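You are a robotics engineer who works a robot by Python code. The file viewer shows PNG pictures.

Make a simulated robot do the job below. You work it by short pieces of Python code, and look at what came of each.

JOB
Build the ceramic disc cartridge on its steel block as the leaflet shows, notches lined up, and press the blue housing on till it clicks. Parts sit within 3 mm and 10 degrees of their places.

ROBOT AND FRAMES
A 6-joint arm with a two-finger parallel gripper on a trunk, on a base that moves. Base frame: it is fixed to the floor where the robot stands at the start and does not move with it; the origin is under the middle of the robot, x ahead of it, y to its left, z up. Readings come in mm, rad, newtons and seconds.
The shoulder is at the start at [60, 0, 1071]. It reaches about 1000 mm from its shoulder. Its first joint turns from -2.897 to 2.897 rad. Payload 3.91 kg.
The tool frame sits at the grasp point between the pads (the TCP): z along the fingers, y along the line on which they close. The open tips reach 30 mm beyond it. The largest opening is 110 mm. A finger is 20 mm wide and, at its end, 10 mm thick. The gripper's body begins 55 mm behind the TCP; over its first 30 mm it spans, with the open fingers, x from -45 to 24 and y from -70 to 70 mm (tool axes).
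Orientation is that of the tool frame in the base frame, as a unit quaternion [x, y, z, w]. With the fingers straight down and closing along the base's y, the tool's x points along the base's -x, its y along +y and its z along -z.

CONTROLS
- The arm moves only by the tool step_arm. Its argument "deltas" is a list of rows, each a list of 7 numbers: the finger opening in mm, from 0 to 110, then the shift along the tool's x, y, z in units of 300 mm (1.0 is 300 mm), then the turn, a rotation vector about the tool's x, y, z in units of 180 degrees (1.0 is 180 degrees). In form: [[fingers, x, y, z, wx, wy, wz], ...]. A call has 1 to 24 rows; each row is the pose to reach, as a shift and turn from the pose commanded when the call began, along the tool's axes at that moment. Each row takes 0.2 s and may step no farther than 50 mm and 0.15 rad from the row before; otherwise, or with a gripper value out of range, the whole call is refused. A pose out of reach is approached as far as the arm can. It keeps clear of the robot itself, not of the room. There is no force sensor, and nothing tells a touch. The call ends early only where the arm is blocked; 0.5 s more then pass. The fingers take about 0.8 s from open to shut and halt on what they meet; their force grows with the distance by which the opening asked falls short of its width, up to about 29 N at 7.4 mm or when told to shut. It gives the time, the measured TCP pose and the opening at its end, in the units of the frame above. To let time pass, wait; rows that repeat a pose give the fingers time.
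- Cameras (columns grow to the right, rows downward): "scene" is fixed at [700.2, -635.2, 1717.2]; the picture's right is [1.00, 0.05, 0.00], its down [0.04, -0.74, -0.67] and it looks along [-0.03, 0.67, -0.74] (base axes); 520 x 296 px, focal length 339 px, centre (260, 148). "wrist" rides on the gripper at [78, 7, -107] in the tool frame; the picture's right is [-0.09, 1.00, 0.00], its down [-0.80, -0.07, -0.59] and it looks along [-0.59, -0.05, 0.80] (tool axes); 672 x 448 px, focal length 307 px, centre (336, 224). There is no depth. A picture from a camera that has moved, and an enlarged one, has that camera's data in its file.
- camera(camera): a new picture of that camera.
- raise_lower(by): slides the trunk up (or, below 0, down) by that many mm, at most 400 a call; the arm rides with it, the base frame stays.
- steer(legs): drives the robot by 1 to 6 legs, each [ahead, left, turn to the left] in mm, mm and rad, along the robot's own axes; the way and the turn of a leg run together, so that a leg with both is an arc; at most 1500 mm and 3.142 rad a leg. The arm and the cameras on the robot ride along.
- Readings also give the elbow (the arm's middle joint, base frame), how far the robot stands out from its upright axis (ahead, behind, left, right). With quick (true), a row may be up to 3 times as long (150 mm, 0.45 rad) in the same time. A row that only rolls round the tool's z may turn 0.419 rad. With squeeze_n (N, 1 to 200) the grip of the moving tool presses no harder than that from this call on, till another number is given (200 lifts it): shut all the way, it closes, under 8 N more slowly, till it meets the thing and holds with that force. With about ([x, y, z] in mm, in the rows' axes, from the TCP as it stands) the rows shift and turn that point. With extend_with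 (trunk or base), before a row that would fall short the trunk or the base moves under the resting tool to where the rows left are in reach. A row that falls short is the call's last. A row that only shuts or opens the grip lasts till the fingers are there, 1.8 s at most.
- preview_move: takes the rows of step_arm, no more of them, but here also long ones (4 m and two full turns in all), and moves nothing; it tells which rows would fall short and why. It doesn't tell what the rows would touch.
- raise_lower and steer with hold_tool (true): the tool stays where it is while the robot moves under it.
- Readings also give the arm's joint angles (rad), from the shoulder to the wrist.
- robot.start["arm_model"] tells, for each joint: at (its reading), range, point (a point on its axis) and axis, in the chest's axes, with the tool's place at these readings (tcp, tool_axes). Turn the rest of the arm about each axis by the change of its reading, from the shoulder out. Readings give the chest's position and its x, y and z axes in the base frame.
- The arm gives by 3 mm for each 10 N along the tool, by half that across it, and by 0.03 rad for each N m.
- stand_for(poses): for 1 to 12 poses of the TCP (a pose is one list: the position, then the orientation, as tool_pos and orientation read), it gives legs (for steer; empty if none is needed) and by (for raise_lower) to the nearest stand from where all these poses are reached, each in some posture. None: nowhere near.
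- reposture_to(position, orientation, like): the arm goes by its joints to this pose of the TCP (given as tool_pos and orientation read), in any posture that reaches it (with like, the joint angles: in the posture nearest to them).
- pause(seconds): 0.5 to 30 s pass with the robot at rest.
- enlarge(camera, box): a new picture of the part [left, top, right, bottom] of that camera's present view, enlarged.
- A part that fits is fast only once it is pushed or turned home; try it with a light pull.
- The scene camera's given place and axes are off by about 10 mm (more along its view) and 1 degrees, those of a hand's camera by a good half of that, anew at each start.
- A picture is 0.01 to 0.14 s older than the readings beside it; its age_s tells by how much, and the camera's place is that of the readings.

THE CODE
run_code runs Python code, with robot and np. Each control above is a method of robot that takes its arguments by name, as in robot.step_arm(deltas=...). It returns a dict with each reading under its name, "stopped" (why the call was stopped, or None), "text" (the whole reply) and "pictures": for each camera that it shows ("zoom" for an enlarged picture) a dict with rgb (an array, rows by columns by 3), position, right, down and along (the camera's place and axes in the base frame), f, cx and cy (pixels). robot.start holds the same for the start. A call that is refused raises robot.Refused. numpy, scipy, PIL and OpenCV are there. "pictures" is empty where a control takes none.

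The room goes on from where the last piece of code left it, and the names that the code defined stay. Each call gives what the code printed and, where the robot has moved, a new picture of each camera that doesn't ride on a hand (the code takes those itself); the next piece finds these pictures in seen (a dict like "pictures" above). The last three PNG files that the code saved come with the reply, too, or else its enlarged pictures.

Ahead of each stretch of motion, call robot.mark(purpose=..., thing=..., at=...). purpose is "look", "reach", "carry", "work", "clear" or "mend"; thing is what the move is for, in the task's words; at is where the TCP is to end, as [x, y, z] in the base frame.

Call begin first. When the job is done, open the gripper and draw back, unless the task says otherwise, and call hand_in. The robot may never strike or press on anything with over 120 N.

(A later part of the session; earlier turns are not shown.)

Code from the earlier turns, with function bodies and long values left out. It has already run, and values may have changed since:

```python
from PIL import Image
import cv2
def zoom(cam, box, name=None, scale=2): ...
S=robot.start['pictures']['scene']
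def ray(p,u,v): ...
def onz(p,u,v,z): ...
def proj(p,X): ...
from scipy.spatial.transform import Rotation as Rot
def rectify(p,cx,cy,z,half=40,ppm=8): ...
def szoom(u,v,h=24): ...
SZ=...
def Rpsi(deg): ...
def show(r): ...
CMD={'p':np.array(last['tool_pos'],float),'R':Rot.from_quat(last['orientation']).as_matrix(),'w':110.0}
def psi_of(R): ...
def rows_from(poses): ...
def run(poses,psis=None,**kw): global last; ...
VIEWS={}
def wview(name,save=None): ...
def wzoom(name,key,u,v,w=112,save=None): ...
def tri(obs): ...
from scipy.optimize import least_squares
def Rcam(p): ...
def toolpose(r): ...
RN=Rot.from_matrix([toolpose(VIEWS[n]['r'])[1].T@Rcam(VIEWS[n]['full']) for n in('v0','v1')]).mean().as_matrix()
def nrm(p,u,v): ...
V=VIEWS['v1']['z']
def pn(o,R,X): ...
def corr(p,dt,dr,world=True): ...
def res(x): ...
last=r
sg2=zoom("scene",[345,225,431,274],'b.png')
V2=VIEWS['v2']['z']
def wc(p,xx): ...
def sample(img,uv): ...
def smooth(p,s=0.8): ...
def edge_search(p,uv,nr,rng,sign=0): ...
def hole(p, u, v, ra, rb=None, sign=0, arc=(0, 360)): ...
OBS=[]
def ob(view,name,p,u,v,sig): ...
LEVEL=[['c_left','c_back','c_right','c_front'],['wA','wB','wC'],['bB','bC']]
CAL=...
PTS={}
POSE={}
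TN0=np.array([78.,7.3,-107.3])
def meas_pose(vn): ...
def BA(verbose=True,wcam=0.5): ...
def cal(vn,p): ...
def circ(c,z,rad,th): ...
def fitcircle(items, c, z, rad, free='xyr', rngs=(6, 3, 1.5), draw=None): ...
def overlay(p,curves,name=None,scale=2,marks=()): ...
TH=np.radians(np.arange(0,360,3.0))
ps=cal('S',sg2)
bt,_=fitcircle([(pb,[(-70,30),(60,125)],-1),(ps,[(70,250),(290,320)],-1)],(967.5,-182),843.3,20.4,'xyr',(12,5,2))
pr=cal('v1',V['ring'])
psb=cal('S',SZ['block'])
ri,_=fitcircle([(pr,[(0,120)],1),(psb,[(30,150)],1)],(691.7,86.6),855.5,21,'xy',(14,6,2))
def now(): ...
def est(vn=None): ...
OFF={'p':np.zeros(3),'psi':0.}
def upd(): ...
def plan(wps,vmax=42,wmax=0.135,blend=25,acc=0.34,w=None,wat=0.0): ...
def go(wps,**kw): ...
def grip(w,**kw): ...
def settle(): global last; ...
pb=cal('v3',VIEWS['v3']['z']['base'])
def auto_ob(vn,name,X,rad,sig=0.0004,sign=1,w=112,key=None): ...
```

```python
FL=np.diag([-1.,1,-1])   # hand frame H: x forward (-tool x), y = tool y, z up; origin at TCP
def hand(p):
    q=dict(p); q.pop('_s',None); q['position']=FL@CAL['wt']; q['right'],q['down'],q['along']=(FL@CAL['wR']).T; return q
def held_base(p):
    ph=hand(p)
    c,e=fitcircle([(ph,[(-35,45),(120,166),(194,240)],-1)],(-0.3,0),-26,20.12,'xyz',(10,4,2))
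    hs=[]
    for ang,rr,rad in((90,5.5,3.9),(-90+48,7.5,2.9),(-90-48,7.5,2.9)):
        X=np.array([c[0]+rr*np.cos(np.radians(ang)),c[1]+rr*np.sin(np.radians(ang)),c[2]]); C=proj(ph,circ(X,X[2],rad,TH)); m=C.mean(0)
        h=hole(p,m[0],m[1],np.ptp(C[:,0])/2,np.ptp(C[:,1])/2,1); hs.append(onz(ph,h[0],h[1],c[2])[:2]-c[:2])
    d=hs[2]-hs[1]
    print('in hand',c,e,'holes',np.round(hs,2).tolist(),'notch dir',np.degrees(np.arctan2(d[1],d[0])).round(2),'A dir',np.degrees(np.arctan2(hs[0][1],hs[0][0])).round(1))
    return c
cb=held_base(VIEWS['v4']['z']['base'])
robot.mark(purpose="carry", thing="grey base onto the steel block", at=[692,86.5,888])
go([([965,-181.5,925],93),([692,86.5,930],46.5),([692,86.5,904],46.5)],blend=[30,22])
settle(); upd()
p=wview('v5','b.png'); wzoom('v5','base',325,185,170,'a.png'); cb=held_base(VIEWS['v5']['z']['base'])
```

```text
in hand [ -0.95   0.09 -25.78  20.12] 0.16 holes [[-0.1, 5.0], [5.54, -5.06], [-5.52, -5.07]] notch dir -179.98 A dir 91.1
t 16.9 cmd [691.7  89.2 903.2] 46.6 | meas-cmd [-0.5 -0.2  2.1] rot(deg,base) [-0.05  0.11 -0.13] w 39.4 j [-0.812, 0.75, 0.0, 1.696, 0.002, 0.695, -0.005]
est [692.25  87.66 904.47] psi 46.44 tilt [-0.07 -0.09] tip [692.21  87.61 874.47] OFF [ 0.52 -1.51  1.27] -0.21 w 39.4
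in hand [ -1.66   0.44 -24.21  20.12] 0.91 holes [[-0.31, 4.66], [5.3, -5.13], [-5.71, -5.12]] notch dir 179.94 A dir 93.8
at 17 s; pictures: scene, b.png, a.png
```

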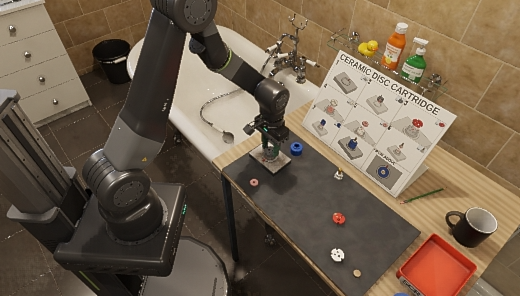

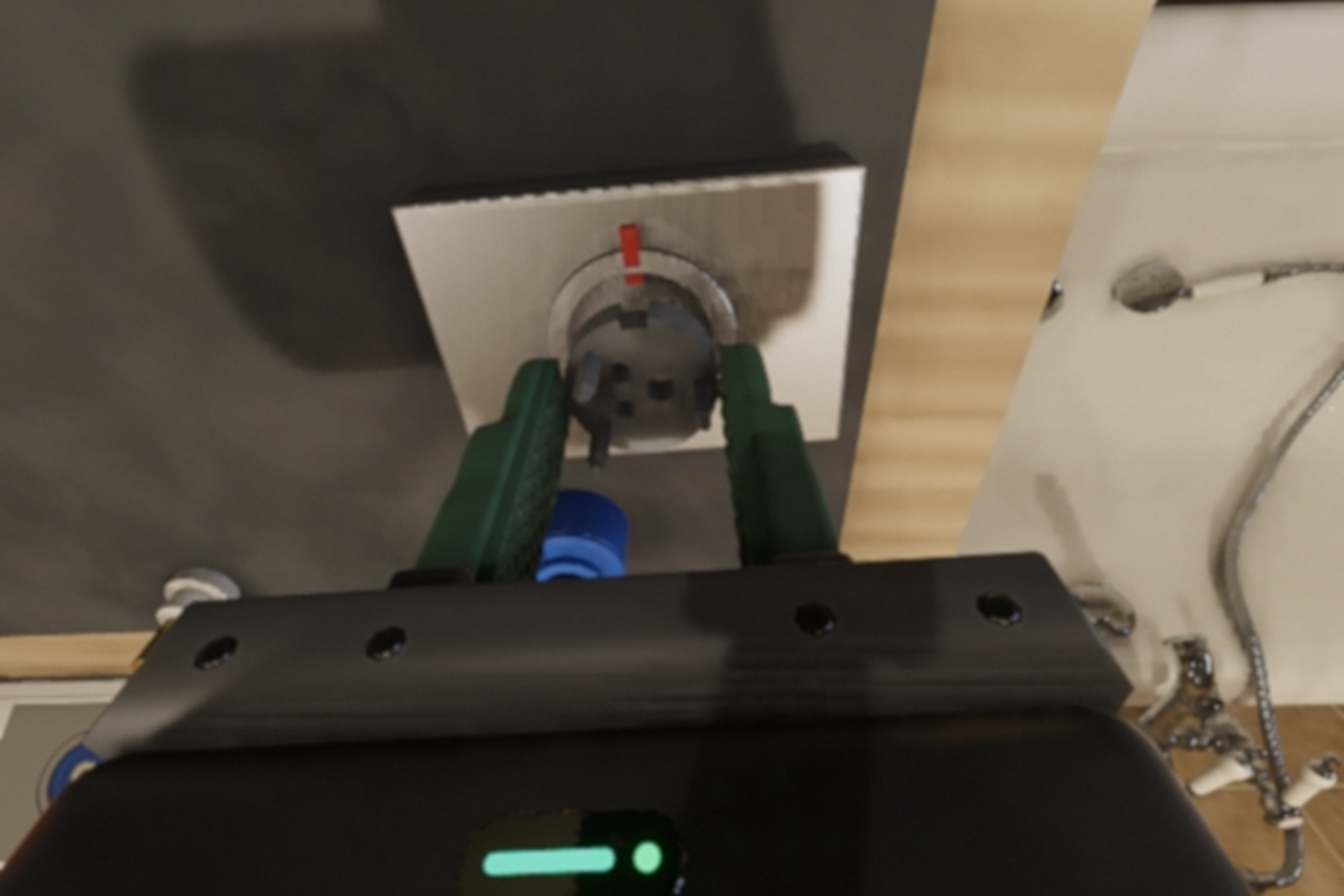

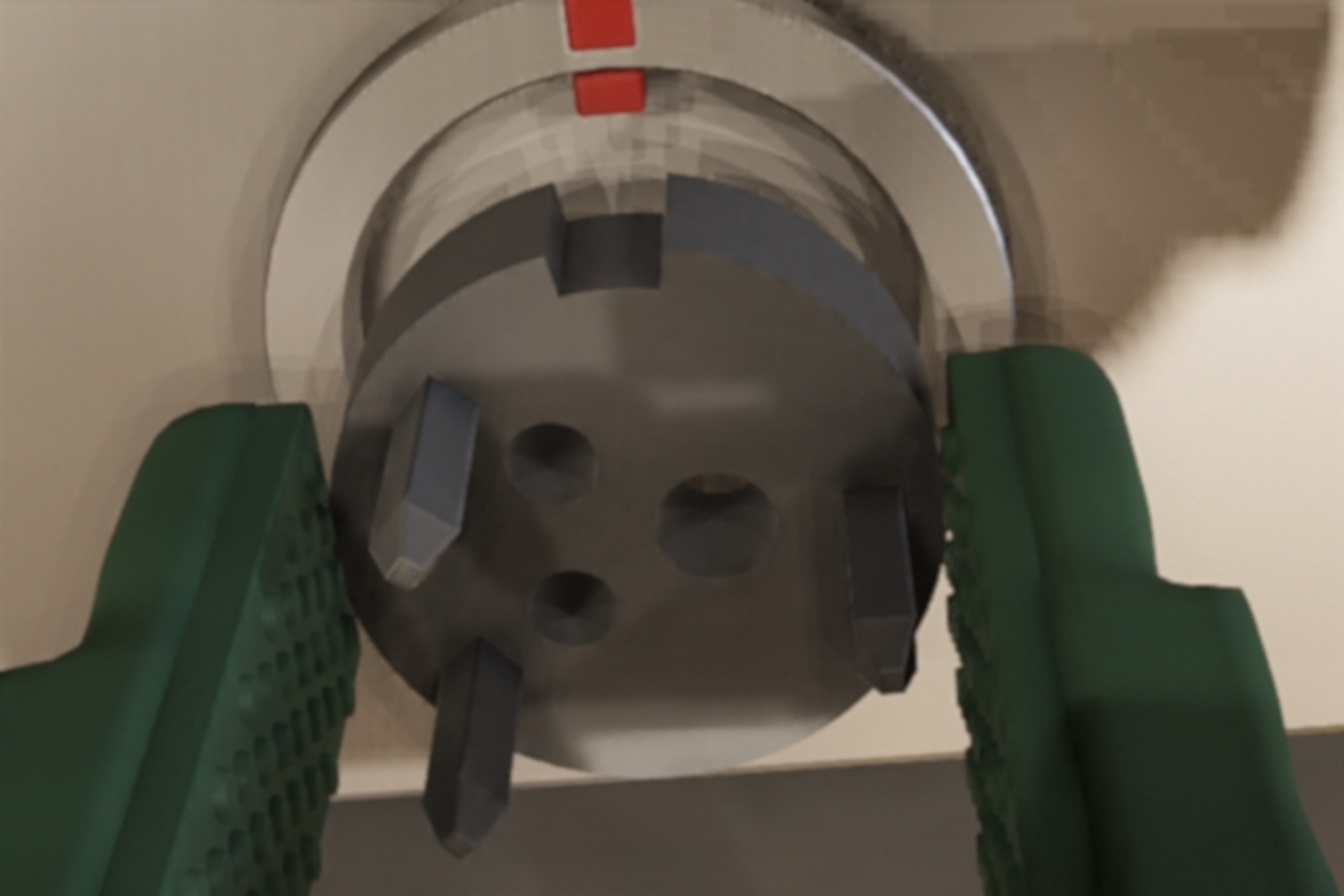

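```python
V5=VIEWS['v5']['z']
wzoom('v5','ring',320,150,112)
for k,(u,v) in dict(c_front=(197,105),c_left=(432,83),c_back=(418,218)).items(): wzoom('v5',k,u,v,60)
ims=[V5[k]['rgb'] for k in ('ring','c_front','c_left','c_back')]
Image.fromarray(np.vstack([np.hstack(ims[:2]),np.hstack(ims[2:])])).save('b.png')
ph=hand(V5['base'])
c=np.array([-0.95,0.09,-25.78])
overlay(ph,[circ(c,c[2],20.12,TH),circ(c,c[2]-11,20.12,TH)],'a.png')
pr5=cal('v5',V5['ring'])
overlay(pr5,[circ((691.8,86.5),856,21.4,TH),circ((691.8,86.5),856,27,TH)],'c.png');
```

```text
at 17 s; pictures: b.png, a.png, c.png
```

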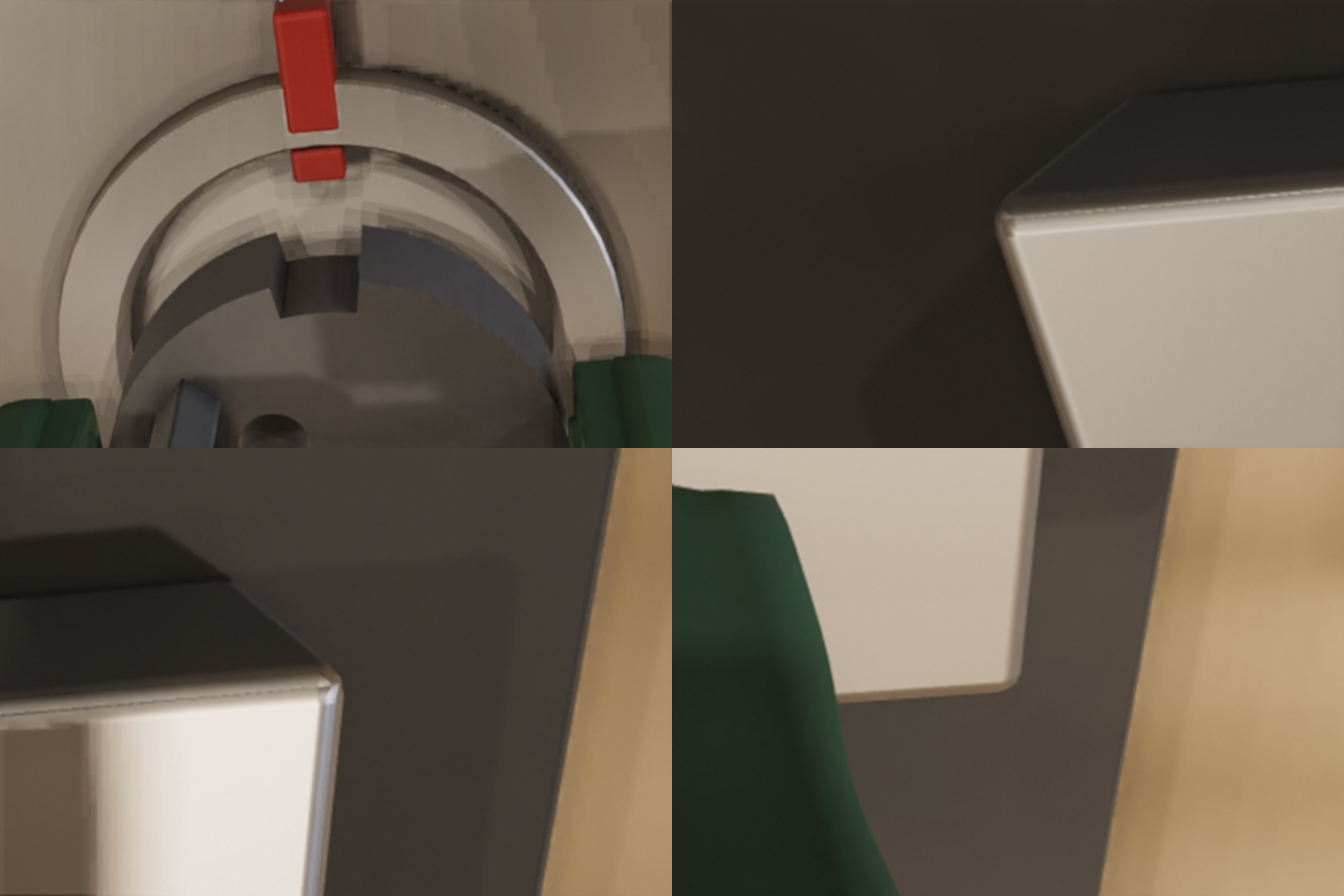

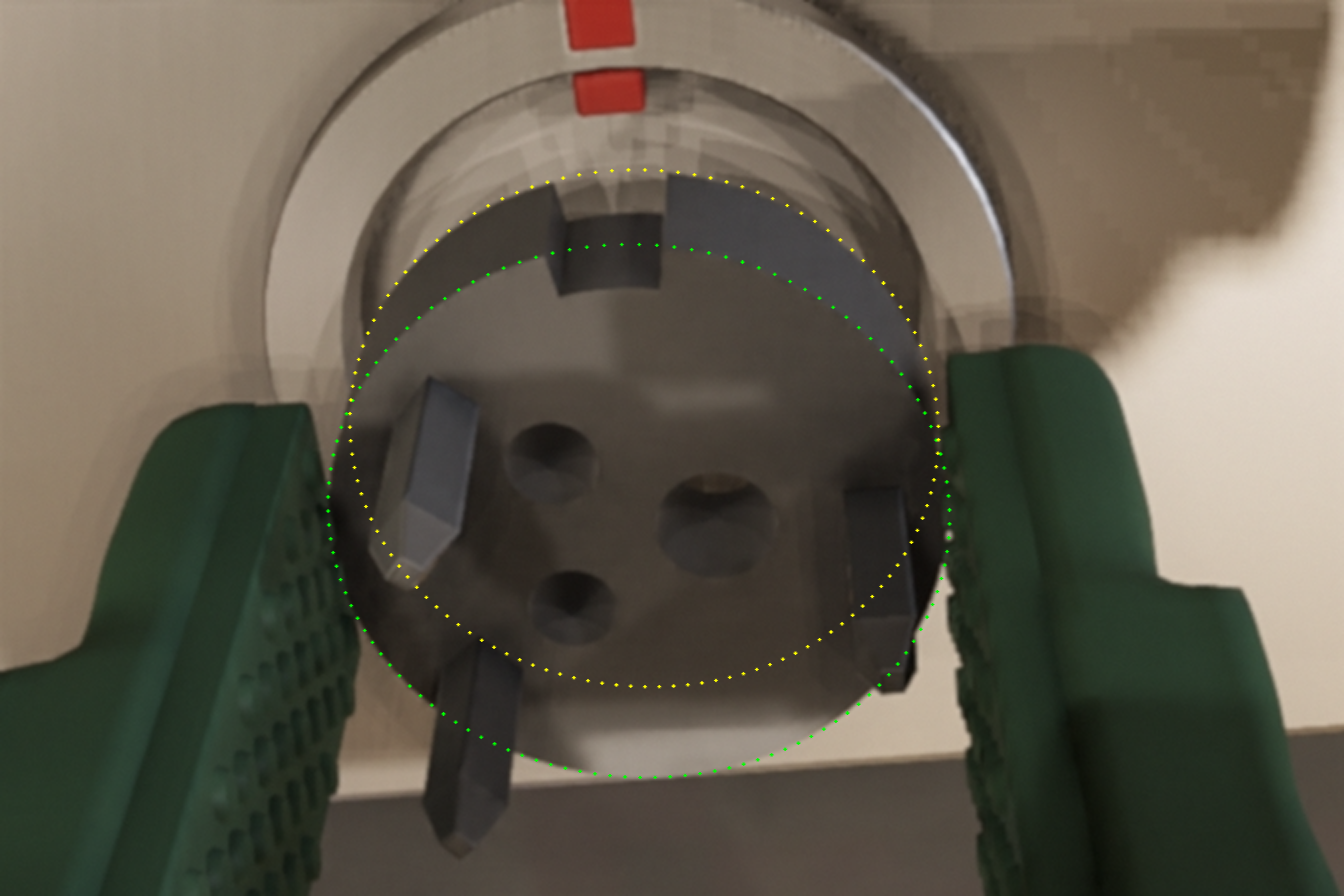

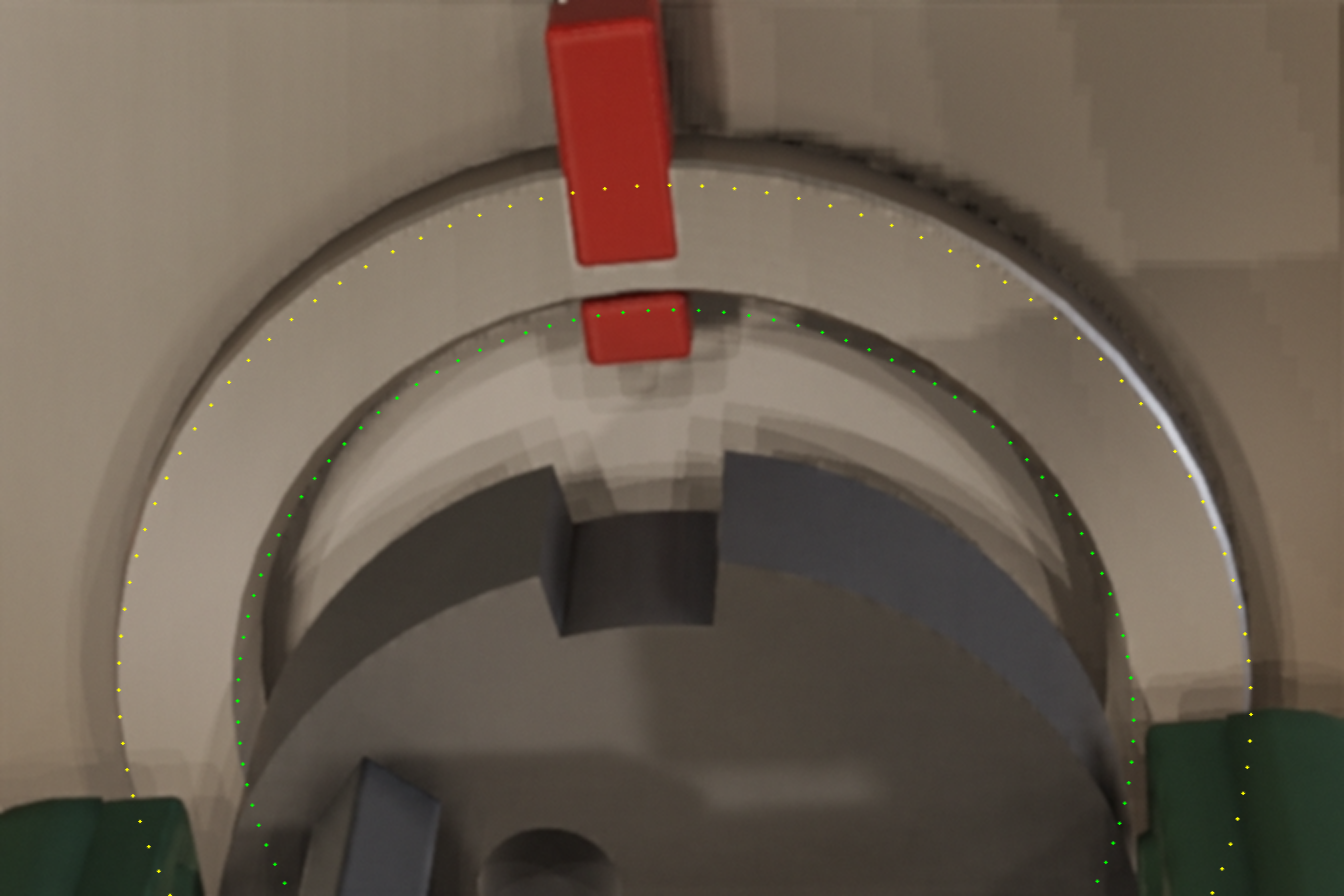

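```python
for n,a1,a5 in[('k1',(561,259),(579,266)),('k2',(624,247),(677,257)),('k3',(581,322),(591,365)),('k4',(642,311),(690,356))]:
    ob('v1',n,V['ring'],a1[0]/2,a1[1]/2,0.0006); ob('v5',n,V5['ring'],a5[0]/2,a5[1]/2,0.0006)
ob('v5','c_front',V5['c_front'],323,214,0.001); ob('v5','c_left',V5['c_left'],344,238,0.001); ob('v5','c_back',V5['c_back'],348,240,0.001)
LEVEL+=[['k1','k2'],['k3','k4']]
s=BA()
pr5=cal('v5',V5['ring']); pr=cal('v1',V['ring']); psb=cal('S',SZ['block'])
i5=(pr5,[(135,215),(238,310)],1); i1=(pr,[(-60,150),(160,215),(240,290)],1)
print('v1 only',fitcircle([i1],(691.6,86.3),855.5,21.5,'xyr',(4,2,1.5)))
print('v5 only',fitcircle([i5],(691.3,86),855.5,21.5,'xyr',(6,3,1.5)))
rg,e=fitcircle([i5,i1],(691.3,86),855.5,21.5,'xyzr',(6,3,1.5)); print(rg,e)
overlay(pr5,[circ(rg,rg[2],rg[3],TH),circ(rg,rg[2],27,TH)],'c.png');overlay(pr,[circ(rg,rg[2],rg[3],TH),circ(rg,rg[2],27,TH),circ(rg,rg[2]-4,20.6,TH)],'b.png');
```

```text
cost 19.8 scene [  0.4 -10.6   3.9] [-0.75 -0.41 -0.75] wrist [  83.09   13.04 -109.16] [0.5  0.46 0.64] [-0.43  0.75 -0.31] [0.19 0.13 0.07]
gap {'v0': 1.12, 'v1': 3.13, 'v2': 0.82}
s0 fit-tool_pos [-0.08 -0.11 -0.14] fit-cam [-0.08 -0.11 -0.14] [-0.004  0.001  0.001]
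v0 fit-tool_pos [0.23 0.61 0.14] fit-cam [-0.23 -0.61 -0.14] [-0.  0. -0.]
v1 fit-tool_pos [-0.67 -0.14  0.5 ] fit-cam [ 0.21 -0.34  0.5 ] [ 0.008  0.015 -0.027]
v2 fit-tool_pos [-0.42  0.48 -0.15] fit-cam [ 0.49 -0.36 -0.44] [0.017 0.012 0.018]
v3 fit-tool_pos [-0.47  0.42  0.29] fit-cam [ 0.19 -0.89  0.42] [-0.012  0.013 -0.024]
v5 fit-tool_pos [ 0.9   1.4  -0.62] fit-cam [-0.01 -0.11 -0.16] [-0.008 -0.012  0.036]
bB [ 971.4 -176.   843. ] [0.3 0.5 0.7]
bC [ 972. -187.  843.] [0.3 0.5 0.7]
blue [780.4 127.4 866.1] [0.6 0.6 1. ]
c_back [676.4 157.  851.6] [0.5 0.5 0.6]
c_front [706.4  15.5 851.6] [0.4 0.4 0.6]
c_left [619.9  97.2 851.6] [0.4 0.5 0.6]
c_right [763.2  75.6 851.6] [0.5 0.5 0.6]
k1 [677.2  68.2 856.9] [0.8 0.5 2.1]
k2 [674.1  71.1 856.9] [0.8 0.6 2.1]
k3 [680.4  71.5 856.7] [0.9 0.6 2.2]
k4 [677.2  74.5 856.7] [0.8 0.6 2.2]
m [747.8 245.2 833.4] [0.9 1.3 1.5]
pink [645.3 -13.5 838.4] [0.4 0.5 0.7]
puck [ 935.4 -290.   842.1] [0.5 0.5 1. ]
wA [ 890.9 -248.8  848.8] [0.4 0.5 0.7]
wB [ 880.1 -245.   848.7] [0.4 0.5 0.8]
wC [ 888.3 -237.7  848.8] [0.4 0.5 0.7]
big []
v1 only (array([691.94,  86.33, 855.5 ,  21.41]), 0.29)
v5 only (array([691.7 ,  86.43, 855.5 ,  21.4 ]), 0.13)
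[690.91  85.84 857.6   21.2 ] 0.28
at 17 s; pictures: c.png, b.png
```

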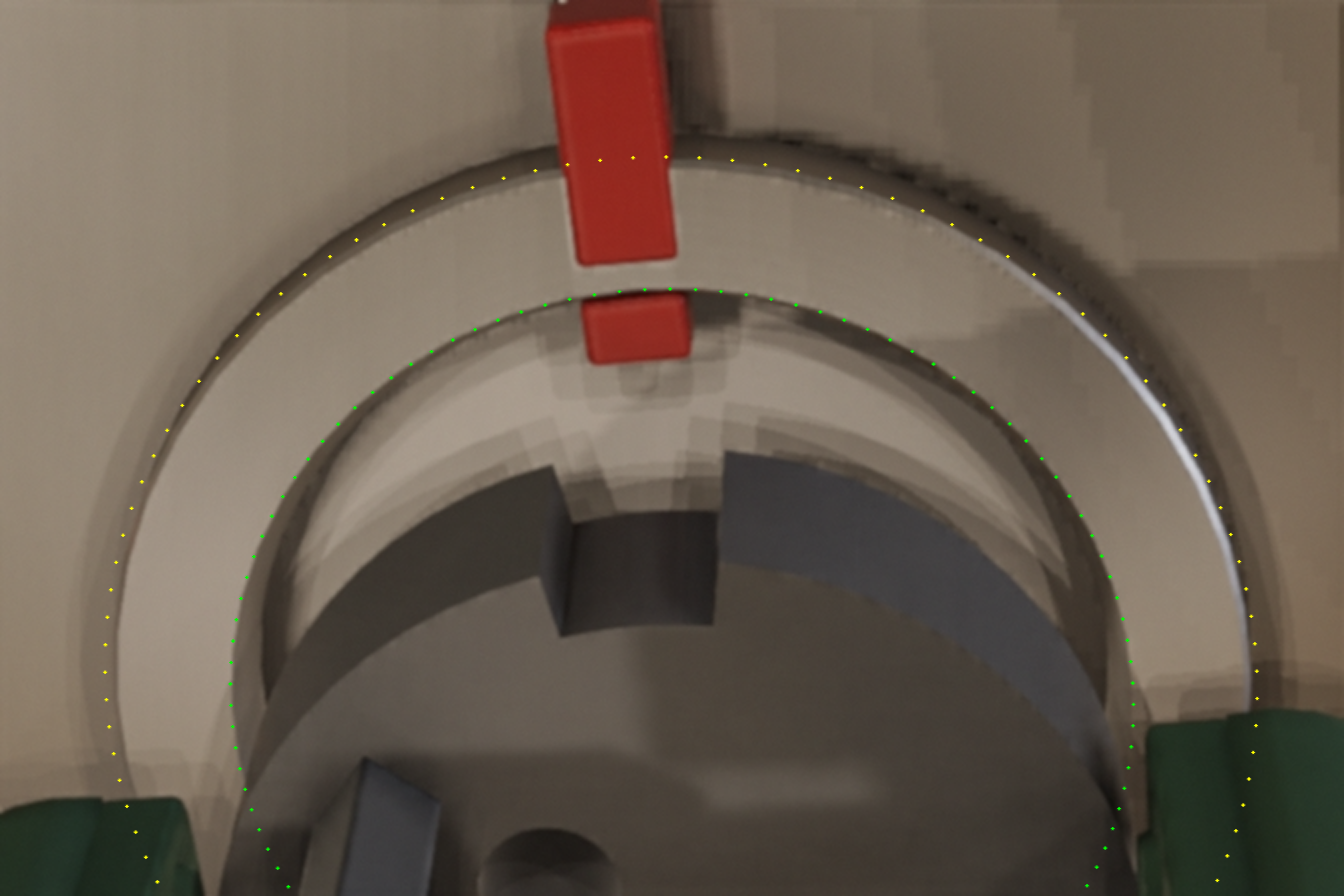

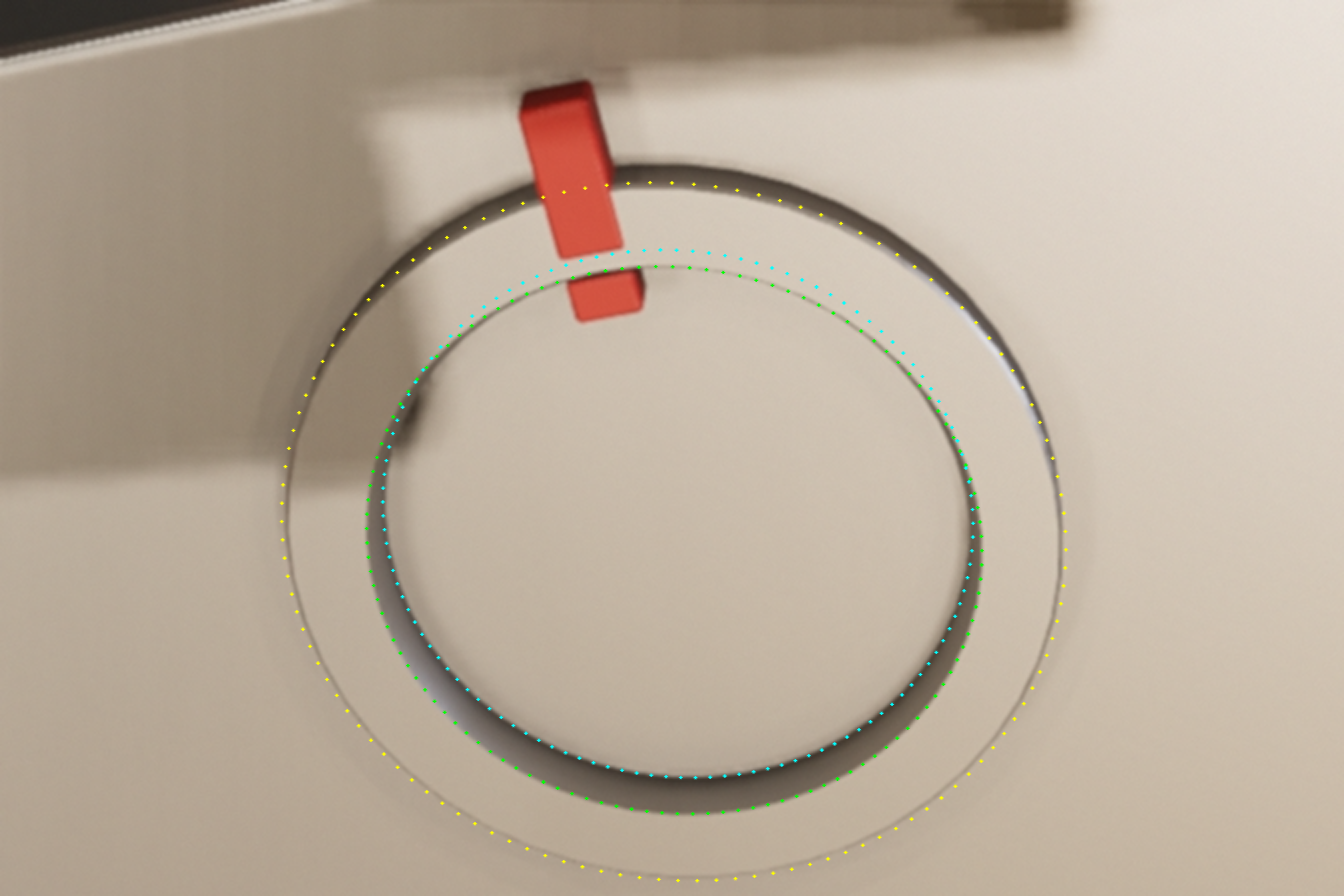

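```python
s=BA(verbose=False,wcam=0.5); c05=s.cost
s=BA(verbose=False,wcam=0.0); c0=s.cost
s=BA(verbose=True,wcam=1.0); print(c0,c05,s.cost)
WC=1.0
def est(vn=None):
    p=robot.camera(camera="wrist")['pictures']['wrist']; R=Rcam(p)@RN.T
    return p['position']-R@TN0,R
def cal(vn,p):
    q=dict(p); q.pop('_s',None)
    if vn=='S': o,R=CAL['so'],CAL['sR']
    else:
        if vn in POSE: P,Rt=POSE[vn]
        else: _,Rt,P=meas_pose(vn)
        o,R=P+Rt@CAL['wt'],Rt@CAL['wR']
    q['position']=o; q['right'],q['down'],q['along']=R.T; return q
cb=held_base(VIEWS['v4']['z']['base'])
CB=np.mean([PTS[k] for k in('c_left','c_back','c_right','c_front')],0); print('block centre',CB.round(2))
rg,e=fitcircle([(cal('v5',V5['ring']),[(135,215),(238,310)],1)],CB[:2],CB[2]+4,21.4,'xyr',(6,3,1.5)); print(rg,e)
P5,R5=POSE['v5']; print('base axis now',(P5+R5@FL@cb[:3]).round(2), 'TCP',P5.round(2)); upd()
```

```text
cost 18.5 scene [ -0.8 -10.4   2.9] [-0.71 -0.35 -0.77] wrist [  83.24   13.17 -109.13] [0.5  0.45 0.64] [-0.49  0.71 -0.32] [0.19 0.13 0.07]
gap {'v0': 1.14, 'v1': 3.14, 'v2': 0.83}
s0 fit-tool_pos [-0.07 -0.11 -0.15] fit-cam [-0.07 -0.11 -0.15] [-0.004  0.001  0.001]
v0 fit-tool_pos [0.46 1.23 0.28] fit-cam [0. 0. 0.] [-0.  0.  0.]
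v1 fit-tool_pos [-0.79  0.24  0.46] fit-cam [0.09 0.04 0.45] [ 0.018  0.005 -0.026]
v2 fit-tool_pos [-0.81  0.98 -0.16] fit-cam [ 0.09  0.14 -0.45] [0.013 0.005 0.016]
v3 fit-tool_pos [-0.79  0.95  0.32] fit-cam [-0.13 -0.37  0.45] [-0.014  0.014 -0.024]
v5 fit-tool_pos [ 0.93  1.83 -0.75] fit-cam [ 0.02  0.32 -0.29] [-0.01  -0.005  0.036]
bB [ 971.1 -175.5  843.2] [0.3 0.5 0.7]
bC [ 971.7 -186.6  843.2] [0.3 0.5 0.7]
blue [780.3 127.7 866.4] [0.6 0.6 1. ]
c_back [676.3 157.3 851.7] [0.4 0.5 0.6]
c_front [706.3  15.9 851.7] [0.4 0.4 0.6]
c_left [619.9  97.5 851.7] [0.4 0.4 0.6]
c_right [763.2  76.  851.8] [0.5 0.5 0.6]
k1 [677.2  68.6 857. ] [0.8 0.5 2. ]
k2 [674.   71.5 857. ] [0.8 0.5 2. ]
k3 [680.4  71.9 856.8] [0.9 0.6 2.1]
k4 [677.2  74.9 856.8] [0.8 0.6 2.1]
m [747.8 245.6 833.7] [0.8 1.3 1.5]
pink [645.2 -13.1 838.5] [0.4 0.5 0.7]
puck [ 935.1 -289.5  842.2] [0.5 0.5 1. ]
wA [ 890.5 -248.3  848.8] [0.4 0.5 0.8]
wB [ 879.8 -244.5  848.8] [0.4 0.5 0.8]
wC [ 888.  -237.2  848.8] [0.4 0.5 0.8]
big []
23.10240574029874 19.77754643899159 18.5298378144913
in hand [ -0.87   0.07 -25.93  20.12] 0.16 holes [[-0.09, 4.99], [5.55, -5.06], [-5.51, -5.07]] notch dir -179.96 A dir 91.0
block centre [691.43  86.7  851.74]
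[691.57  86.75 855.74  21.35] 0.12
base axis now [692.05  88.1  878.02] TCP [692.73  88.73 903.95]
est [692.71  88.41 904.24] psi 46.44 tilt [-0.07 -0.09] tip [692.67  88.36 874.24] OFF [ 0.97 -0.75  1.04] -0.21 w 39.4
at 17 s; pictures: none, as the robot has not moved
```

```python
def rel(d,dpsi=0,**kw):
    kw.setdefault('vmax',12)
    return go([(CMD['p']+OFF['p']+np.array(d,float),CMD['psi']+OFF['psi']+dpsi)],**kw)
rel([-0.55,-1.4,-9.0],0.1)
settle(); upd()
p=wview('v6'); wzoom('v6','ring',320,165,130)
pr6=cal('v6',VIEWS['v6']['z']['ring'])
rg,e=fitcircle([(pr6,[(135,215),(238,310)],1)],CB[:2],CB[2]+4,21.35,'xy',(8,3,1.5)); print(rg,e)
_,R6,P6=meas_pose('v6'); ax=P6+R6@FL@cb[:3]; print('base axis',ax.round(2),'ring-base',(rg[:2]-ax[:2]).round(2))
overlay(pr6,[circ(rg,rg[2],rg[3],TH),circ(ax,ax[2],20.12,TH),circ(ax,ax[2]-11,20.12,TH)],'a.png');
```

```text
t 19.1 cmd [691.2  87.8 894.2] 46.7 | meas-cmd [ 0.4 -2.8  2.5] rot(deg,base) [-0.05  0.11 -0.23] w 39.4 j [-0.808, 0.768, 0.0, 1.702, 0.002, 0.672, -0.01]
est [692.36  85.79 897.05] psi 46.44 tilt [-0.15 -0.11] tip [692.28  85.73 867.05] OFF [ 1.18 -1.98  2.85] -0.31 w 39.4
[691.74  86.4  855.74  21.35] 0.58
base axis [691.64  85.16 871.12] ring-base [0.1  1.24]
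at 20 s; pictures: scene, a.png
```

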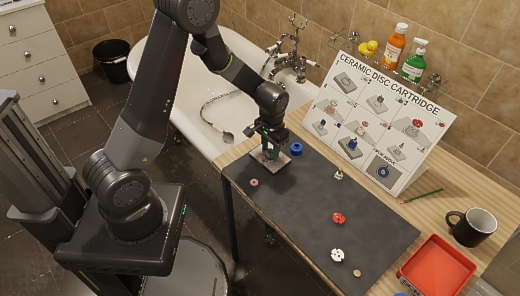

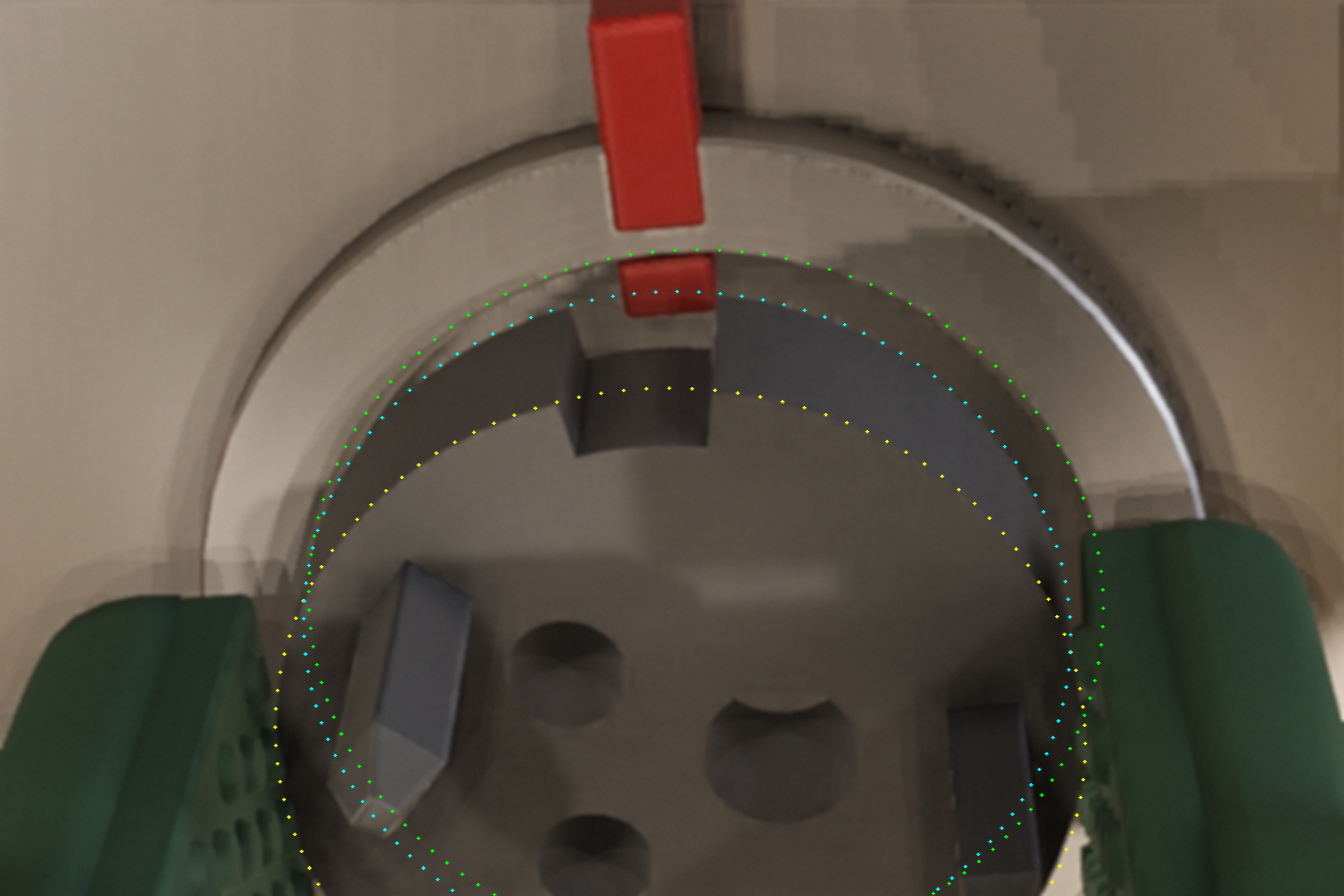

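```python
rel([0.0,1.2,-6.0],0.1,vmax=5)
settle(); upd()
p=wview('v7'); wzoom('v7','ring',320,170,130)
pr7=cal('v7',VIEWS['v7']['z']['ring'])
_,R7,P7=meas_pose('v7'); ax=P7+R7@FL@cb[:3]; print('base axis',ax.round(2),'ring-base',(np.array([691.55,86.65])-ax[:2]).round(2))
overlay(pr7,[circ((691.55,86.65),855.74,21.35,TH),circ(ax,ax[2],20.12,TH)],'a.png');
```

```text
t 20.4 cmd [691.2  89.  888.2] 46.8 | meas-cmd [ 0.5 -3.   0.7] rot(deg,base) [-0.05  0.11 -0.33] w 39.4 j [-0.81, 0.784, 0.0, 1.702, 0.002, 0.658, -0.009]
est [692.65  85.99 889.25] psi 46.49 tilt [-0.13 -0.14] tip [692.59  85.92 859.25] OFF [ 1.47 -2.97  1.04] -0.35 w 39.4
base axis [691.95  85.35 863.32] ring-base [-0.4  1.3]
at 21 s; pictures: scene, a.png
```

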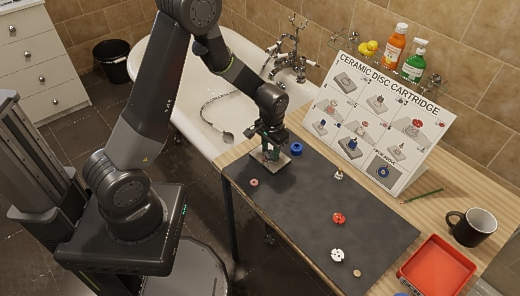

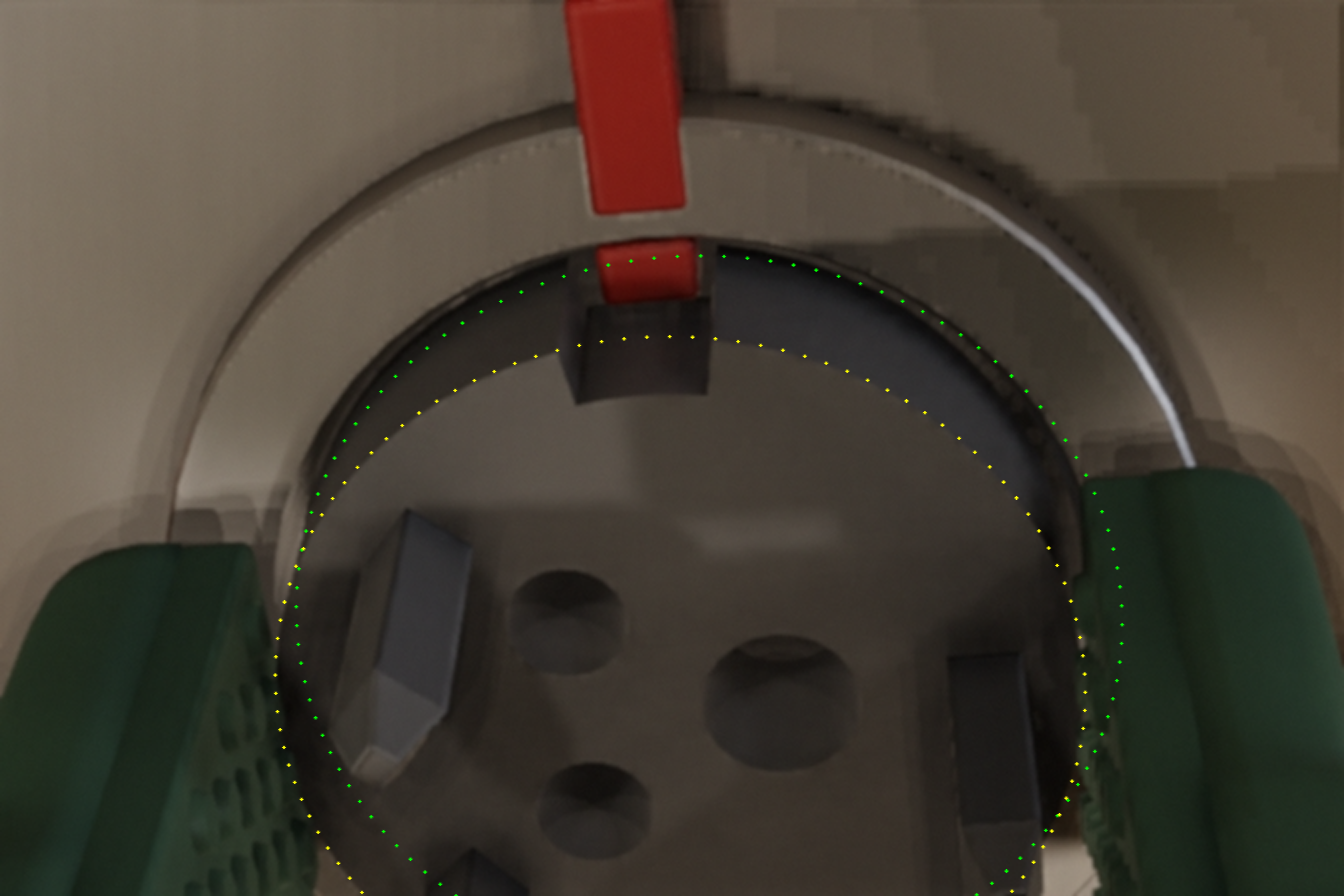

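```python
def line_pts(A,B,n=60,t0=0.04,t1=0.96): t=np.linspace(t0,t1,n)[:,None]; return A*(1-t)+B*t
def moved(p,d,dr=(0,0,0)):
    q=dict(p); q['position']=p['position']+d; Rr=Rot.from_rotvec(dr).as_matrix()
    for k in('right','down','along'): q[k]=Rr@p[k]
    return q
def redmask_edges(p):
    a=p['rgb'].astype(np.float32); q=dict(p); q.pop('_s',None); q['rgb']=np.clip((a[...,0]-a[...,1])/(a.sum(-1)+20)*400,0,255)[...,None].repeat(3,-1); return q
def localize(vn,pics,verbose=True):
    # position of the hand from the block's silhouette edges and the key; orientation from the readings
    _,R,P=meas_pose(vn); d=np.zeros(3)
    cs=[PTS[k] for k in('c_left','c_back','c_right','c_front')]
    segs=[(cs[0],cs[1],0),(cs[1],cs[2],0),(cs[2],cs[3],0),(cs[3],cs[0],0),(PTS['k1'],PTS['k2'],1)]
    POSE.pop(vn,None) if vn not in {o[0] for o in OBS} else None
    base=[]
    for p in pics:
        q=dict(p); q.pop('_s',None); q['position']=P+R@CAL['wt']; q['right'],q['down'],q['along']=(R@CAL['wR']).T; base.append(q)
    for rng in(3.0,1.5,0.8):
        data=[]
        for q in base:
            qq=moved(q,d); k=q['f']/307.4
            for A,B,red in segs:
                X=line_pts(A,B,60 if not red else 20,0.04 if not red else 0.2,0.96 if not red else 0.8); uv=proj(qq,X); tg=uv[-1]-uv[0]; nr=np.array([tg[1],-tg[0]])/np.linalg.norm(tg)
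                if (proj(qq,CB)-uv[0])@nr>0: nr=-nr
                ok=(uv[:,0]>3)&(uv[:,1]>3)&(uv[:,0]<669)&(uv[:,1]<445)
                if ok.sum()<3: continue
                N=np.tile(nr,(ok.sum(),1)); e,m=edge_search(redmask_edges(q) if red else q,uv[ok],N,rng*k,1 if red else -1)
                g=m>12/k**0.0
                data.append((q,X[ok][g],e[g],N[g],k))
        f=lambda y:np.concatenate([((proj(moved(q,y),X)-e)*N).sum(1)/k for q,X,e,N,k in data])
        s=least_squares(f,d,loss='cauchy',f_scale=0.15); d=s.x
    if verbose: print(vn,'loc',(P+d).round(2),'loc-cam',d.round(2),'loc-tool',(P+d-VIEWS[vn]['r']['tool_pos']).round(2),'loc-cmd',(P+d-VIEWS[vn]['cmd'][0]).round(2),'res',np.median(np.abs(s.fun)).round(2),len(s.fun))
    return P+d,R
for vn in('v1','v5','v6','v7'): localize(vn,[VIEWS[vn]['full']])
sr=szoom(339,219); psr=cal('S',sr)
c=onz(cal('S',S),339,218.5,845)
rd,e=fitcircle([(psr,[(-85,22),(55,100),(140,245)],0)],c[:2],845,17,'xyr',(5,2,1.5)); print('red',rd,e)
pk,e=fitcircle([(cal('v2',V2['puck']),[(0,360)],-1)],PTS['puck'][:2],842.0,11.5,'xyr',(12,5,2)); print('puck',pk,e)
pk2,e=fitcircle([(psr,[(85,165)],-1)],rd[:2]+np.array([-4,7]),842.0,pk[3],'xy',(6,3,1.5)); print('red puck',pk2,e, pk2[:2]-rd[:2])
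im=overlay(psr,[circ(rd,845,rd[3],TH),circ(pk2,842,pk[3],TH)],None,8); u,v=proj(psr,rd[:3])*8
Image.fromarray(im[int(v)-450:int(v)+450,int(u)-500:int(u)+500]).save('a.png')
pv=cal('v1',V['red']); overlay(pv,[circ(rd,845,rd[3],TH),circ(rd,842.2,rd[3],TH),circ(pk2,842,pk[3],TH),circ(pk2,832.3,pk[3],TH)],'b.png');
```

```text
v1 loc [652.22  75.17 972.83] loc-cam [ 0.39  0.37 -0.78] loc-tool [-0.48  0.57 -0.77] loc-cmd [ 2.22  0.17 -2.17] res 0.14 260
v5 loc [692.88  89.09 904.09] loc-cam [ 0.17  0.68 -0.15] loc-tool [ 1.08  2.19 -0.61] loc-cmd [ 1.14 -0.07  0.89] res 0.17 223
v6 loc [692.78  86.79 895.85] loc-cam [ 0.42  1.   -1.2 ] loc-tool [ 1.18  1.69 -0.85] loc-cmd [ 1.6  -0.98  1.65] res 0.15 226
v7 loc [692.9   87.88 889.47] loc-cam [0.25 1.89 0.22] loc-tool [1.3  1.98 0.37] loc-cmd [ 1.72 -1.08  1.27] res 0.17 227
red [ 901.64 -130.62  845.     17.13] 0.12
puck [ 934.79 -289.29  842.     11.57] 1.11
red puck [ 898.89 -122.73  842.     11.57] 0.1 [-2.75  7.89]
at 21 s; pictures: a.png, b.png
```

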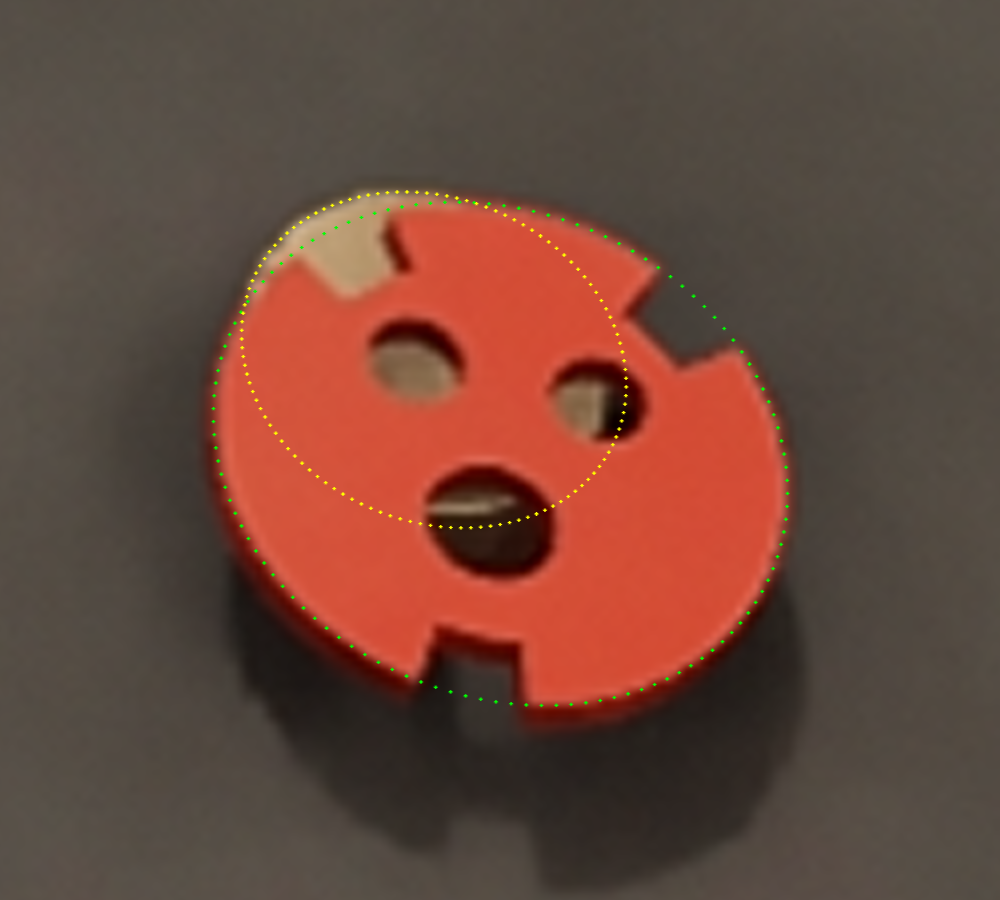

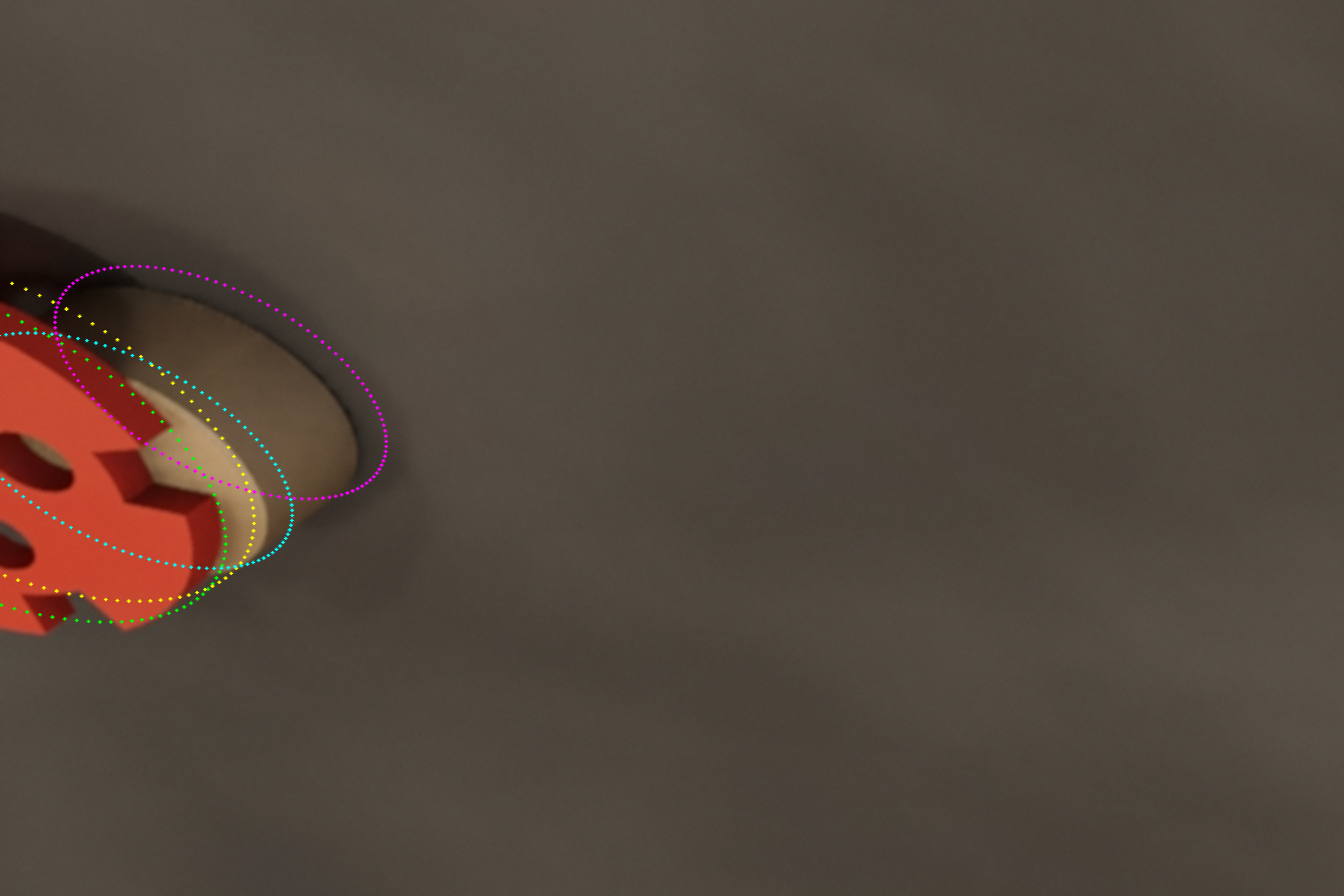

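```python
robot.mark(purpose="clear", thing="grey base", at=[692.5,87.5,888.7])
run([(CMD['p']+np.array([0,0,-0.6]),CMD['R'],0),(CMD['p']+np.array([0,0,-0.6]),CMD['R'],52),(CMD['p']+np.array([0,0,-0.6]),CMD['R'],52),(CMD['p']+np.array([0,0,-0.6]),CMD['R'],52)],[CMD['psi']]*4)
OFF['p']=np.array([1.3,-1.5,0.6])
robot.mark(purpose="reach", thing="red seal disc", at=[901.5,-131,871])
if last['width']>48:
    go([([692.5,87.5,945],46.5),([901.5,-131,935],96),([901.5,-131,900],96)],blend=[22,25])
    settle(); upd()
    p=wview('v8','b.png'); wzoom('v8','red',328,150,112,'a.png')
    sb=szoom(270,156); Image.fromarray(sb['rgb']).resize((1040,592),Image.BICUBIC).save('c.png')
```

```text
t 22.0 cmd [691.2  89.  887.6] 46.8 | meas-cmd [ 0.4 -2.2  1.9] rot(deg,base) [-0.2   0.16  0.18] w 52.2 j [-0.81, 0.785, 0.0, 1.702, 0.002, 0.656, -0.016]
t 24.6 cmd [ 900.2 -129.5  899.4] 96.4 | meas-cmd [-1.3 -2.   1.6] rot(deg,base) [-0.01  0.16 -0.19] w 52.2 j [-0.227, 0.925, 0.0, 1.319, -0.002, 0.899, -1.456]
est [ 898.93 -131.19  900.34] psi 96.12 tilt [-0.12 -0.12] tip [ 898.87 -131.26  870.34] OFF [-1.27 -1.69  0.94] -0.24 w 52.2
at 25 s; pictures: scene, b.png, a.png, c.png
```

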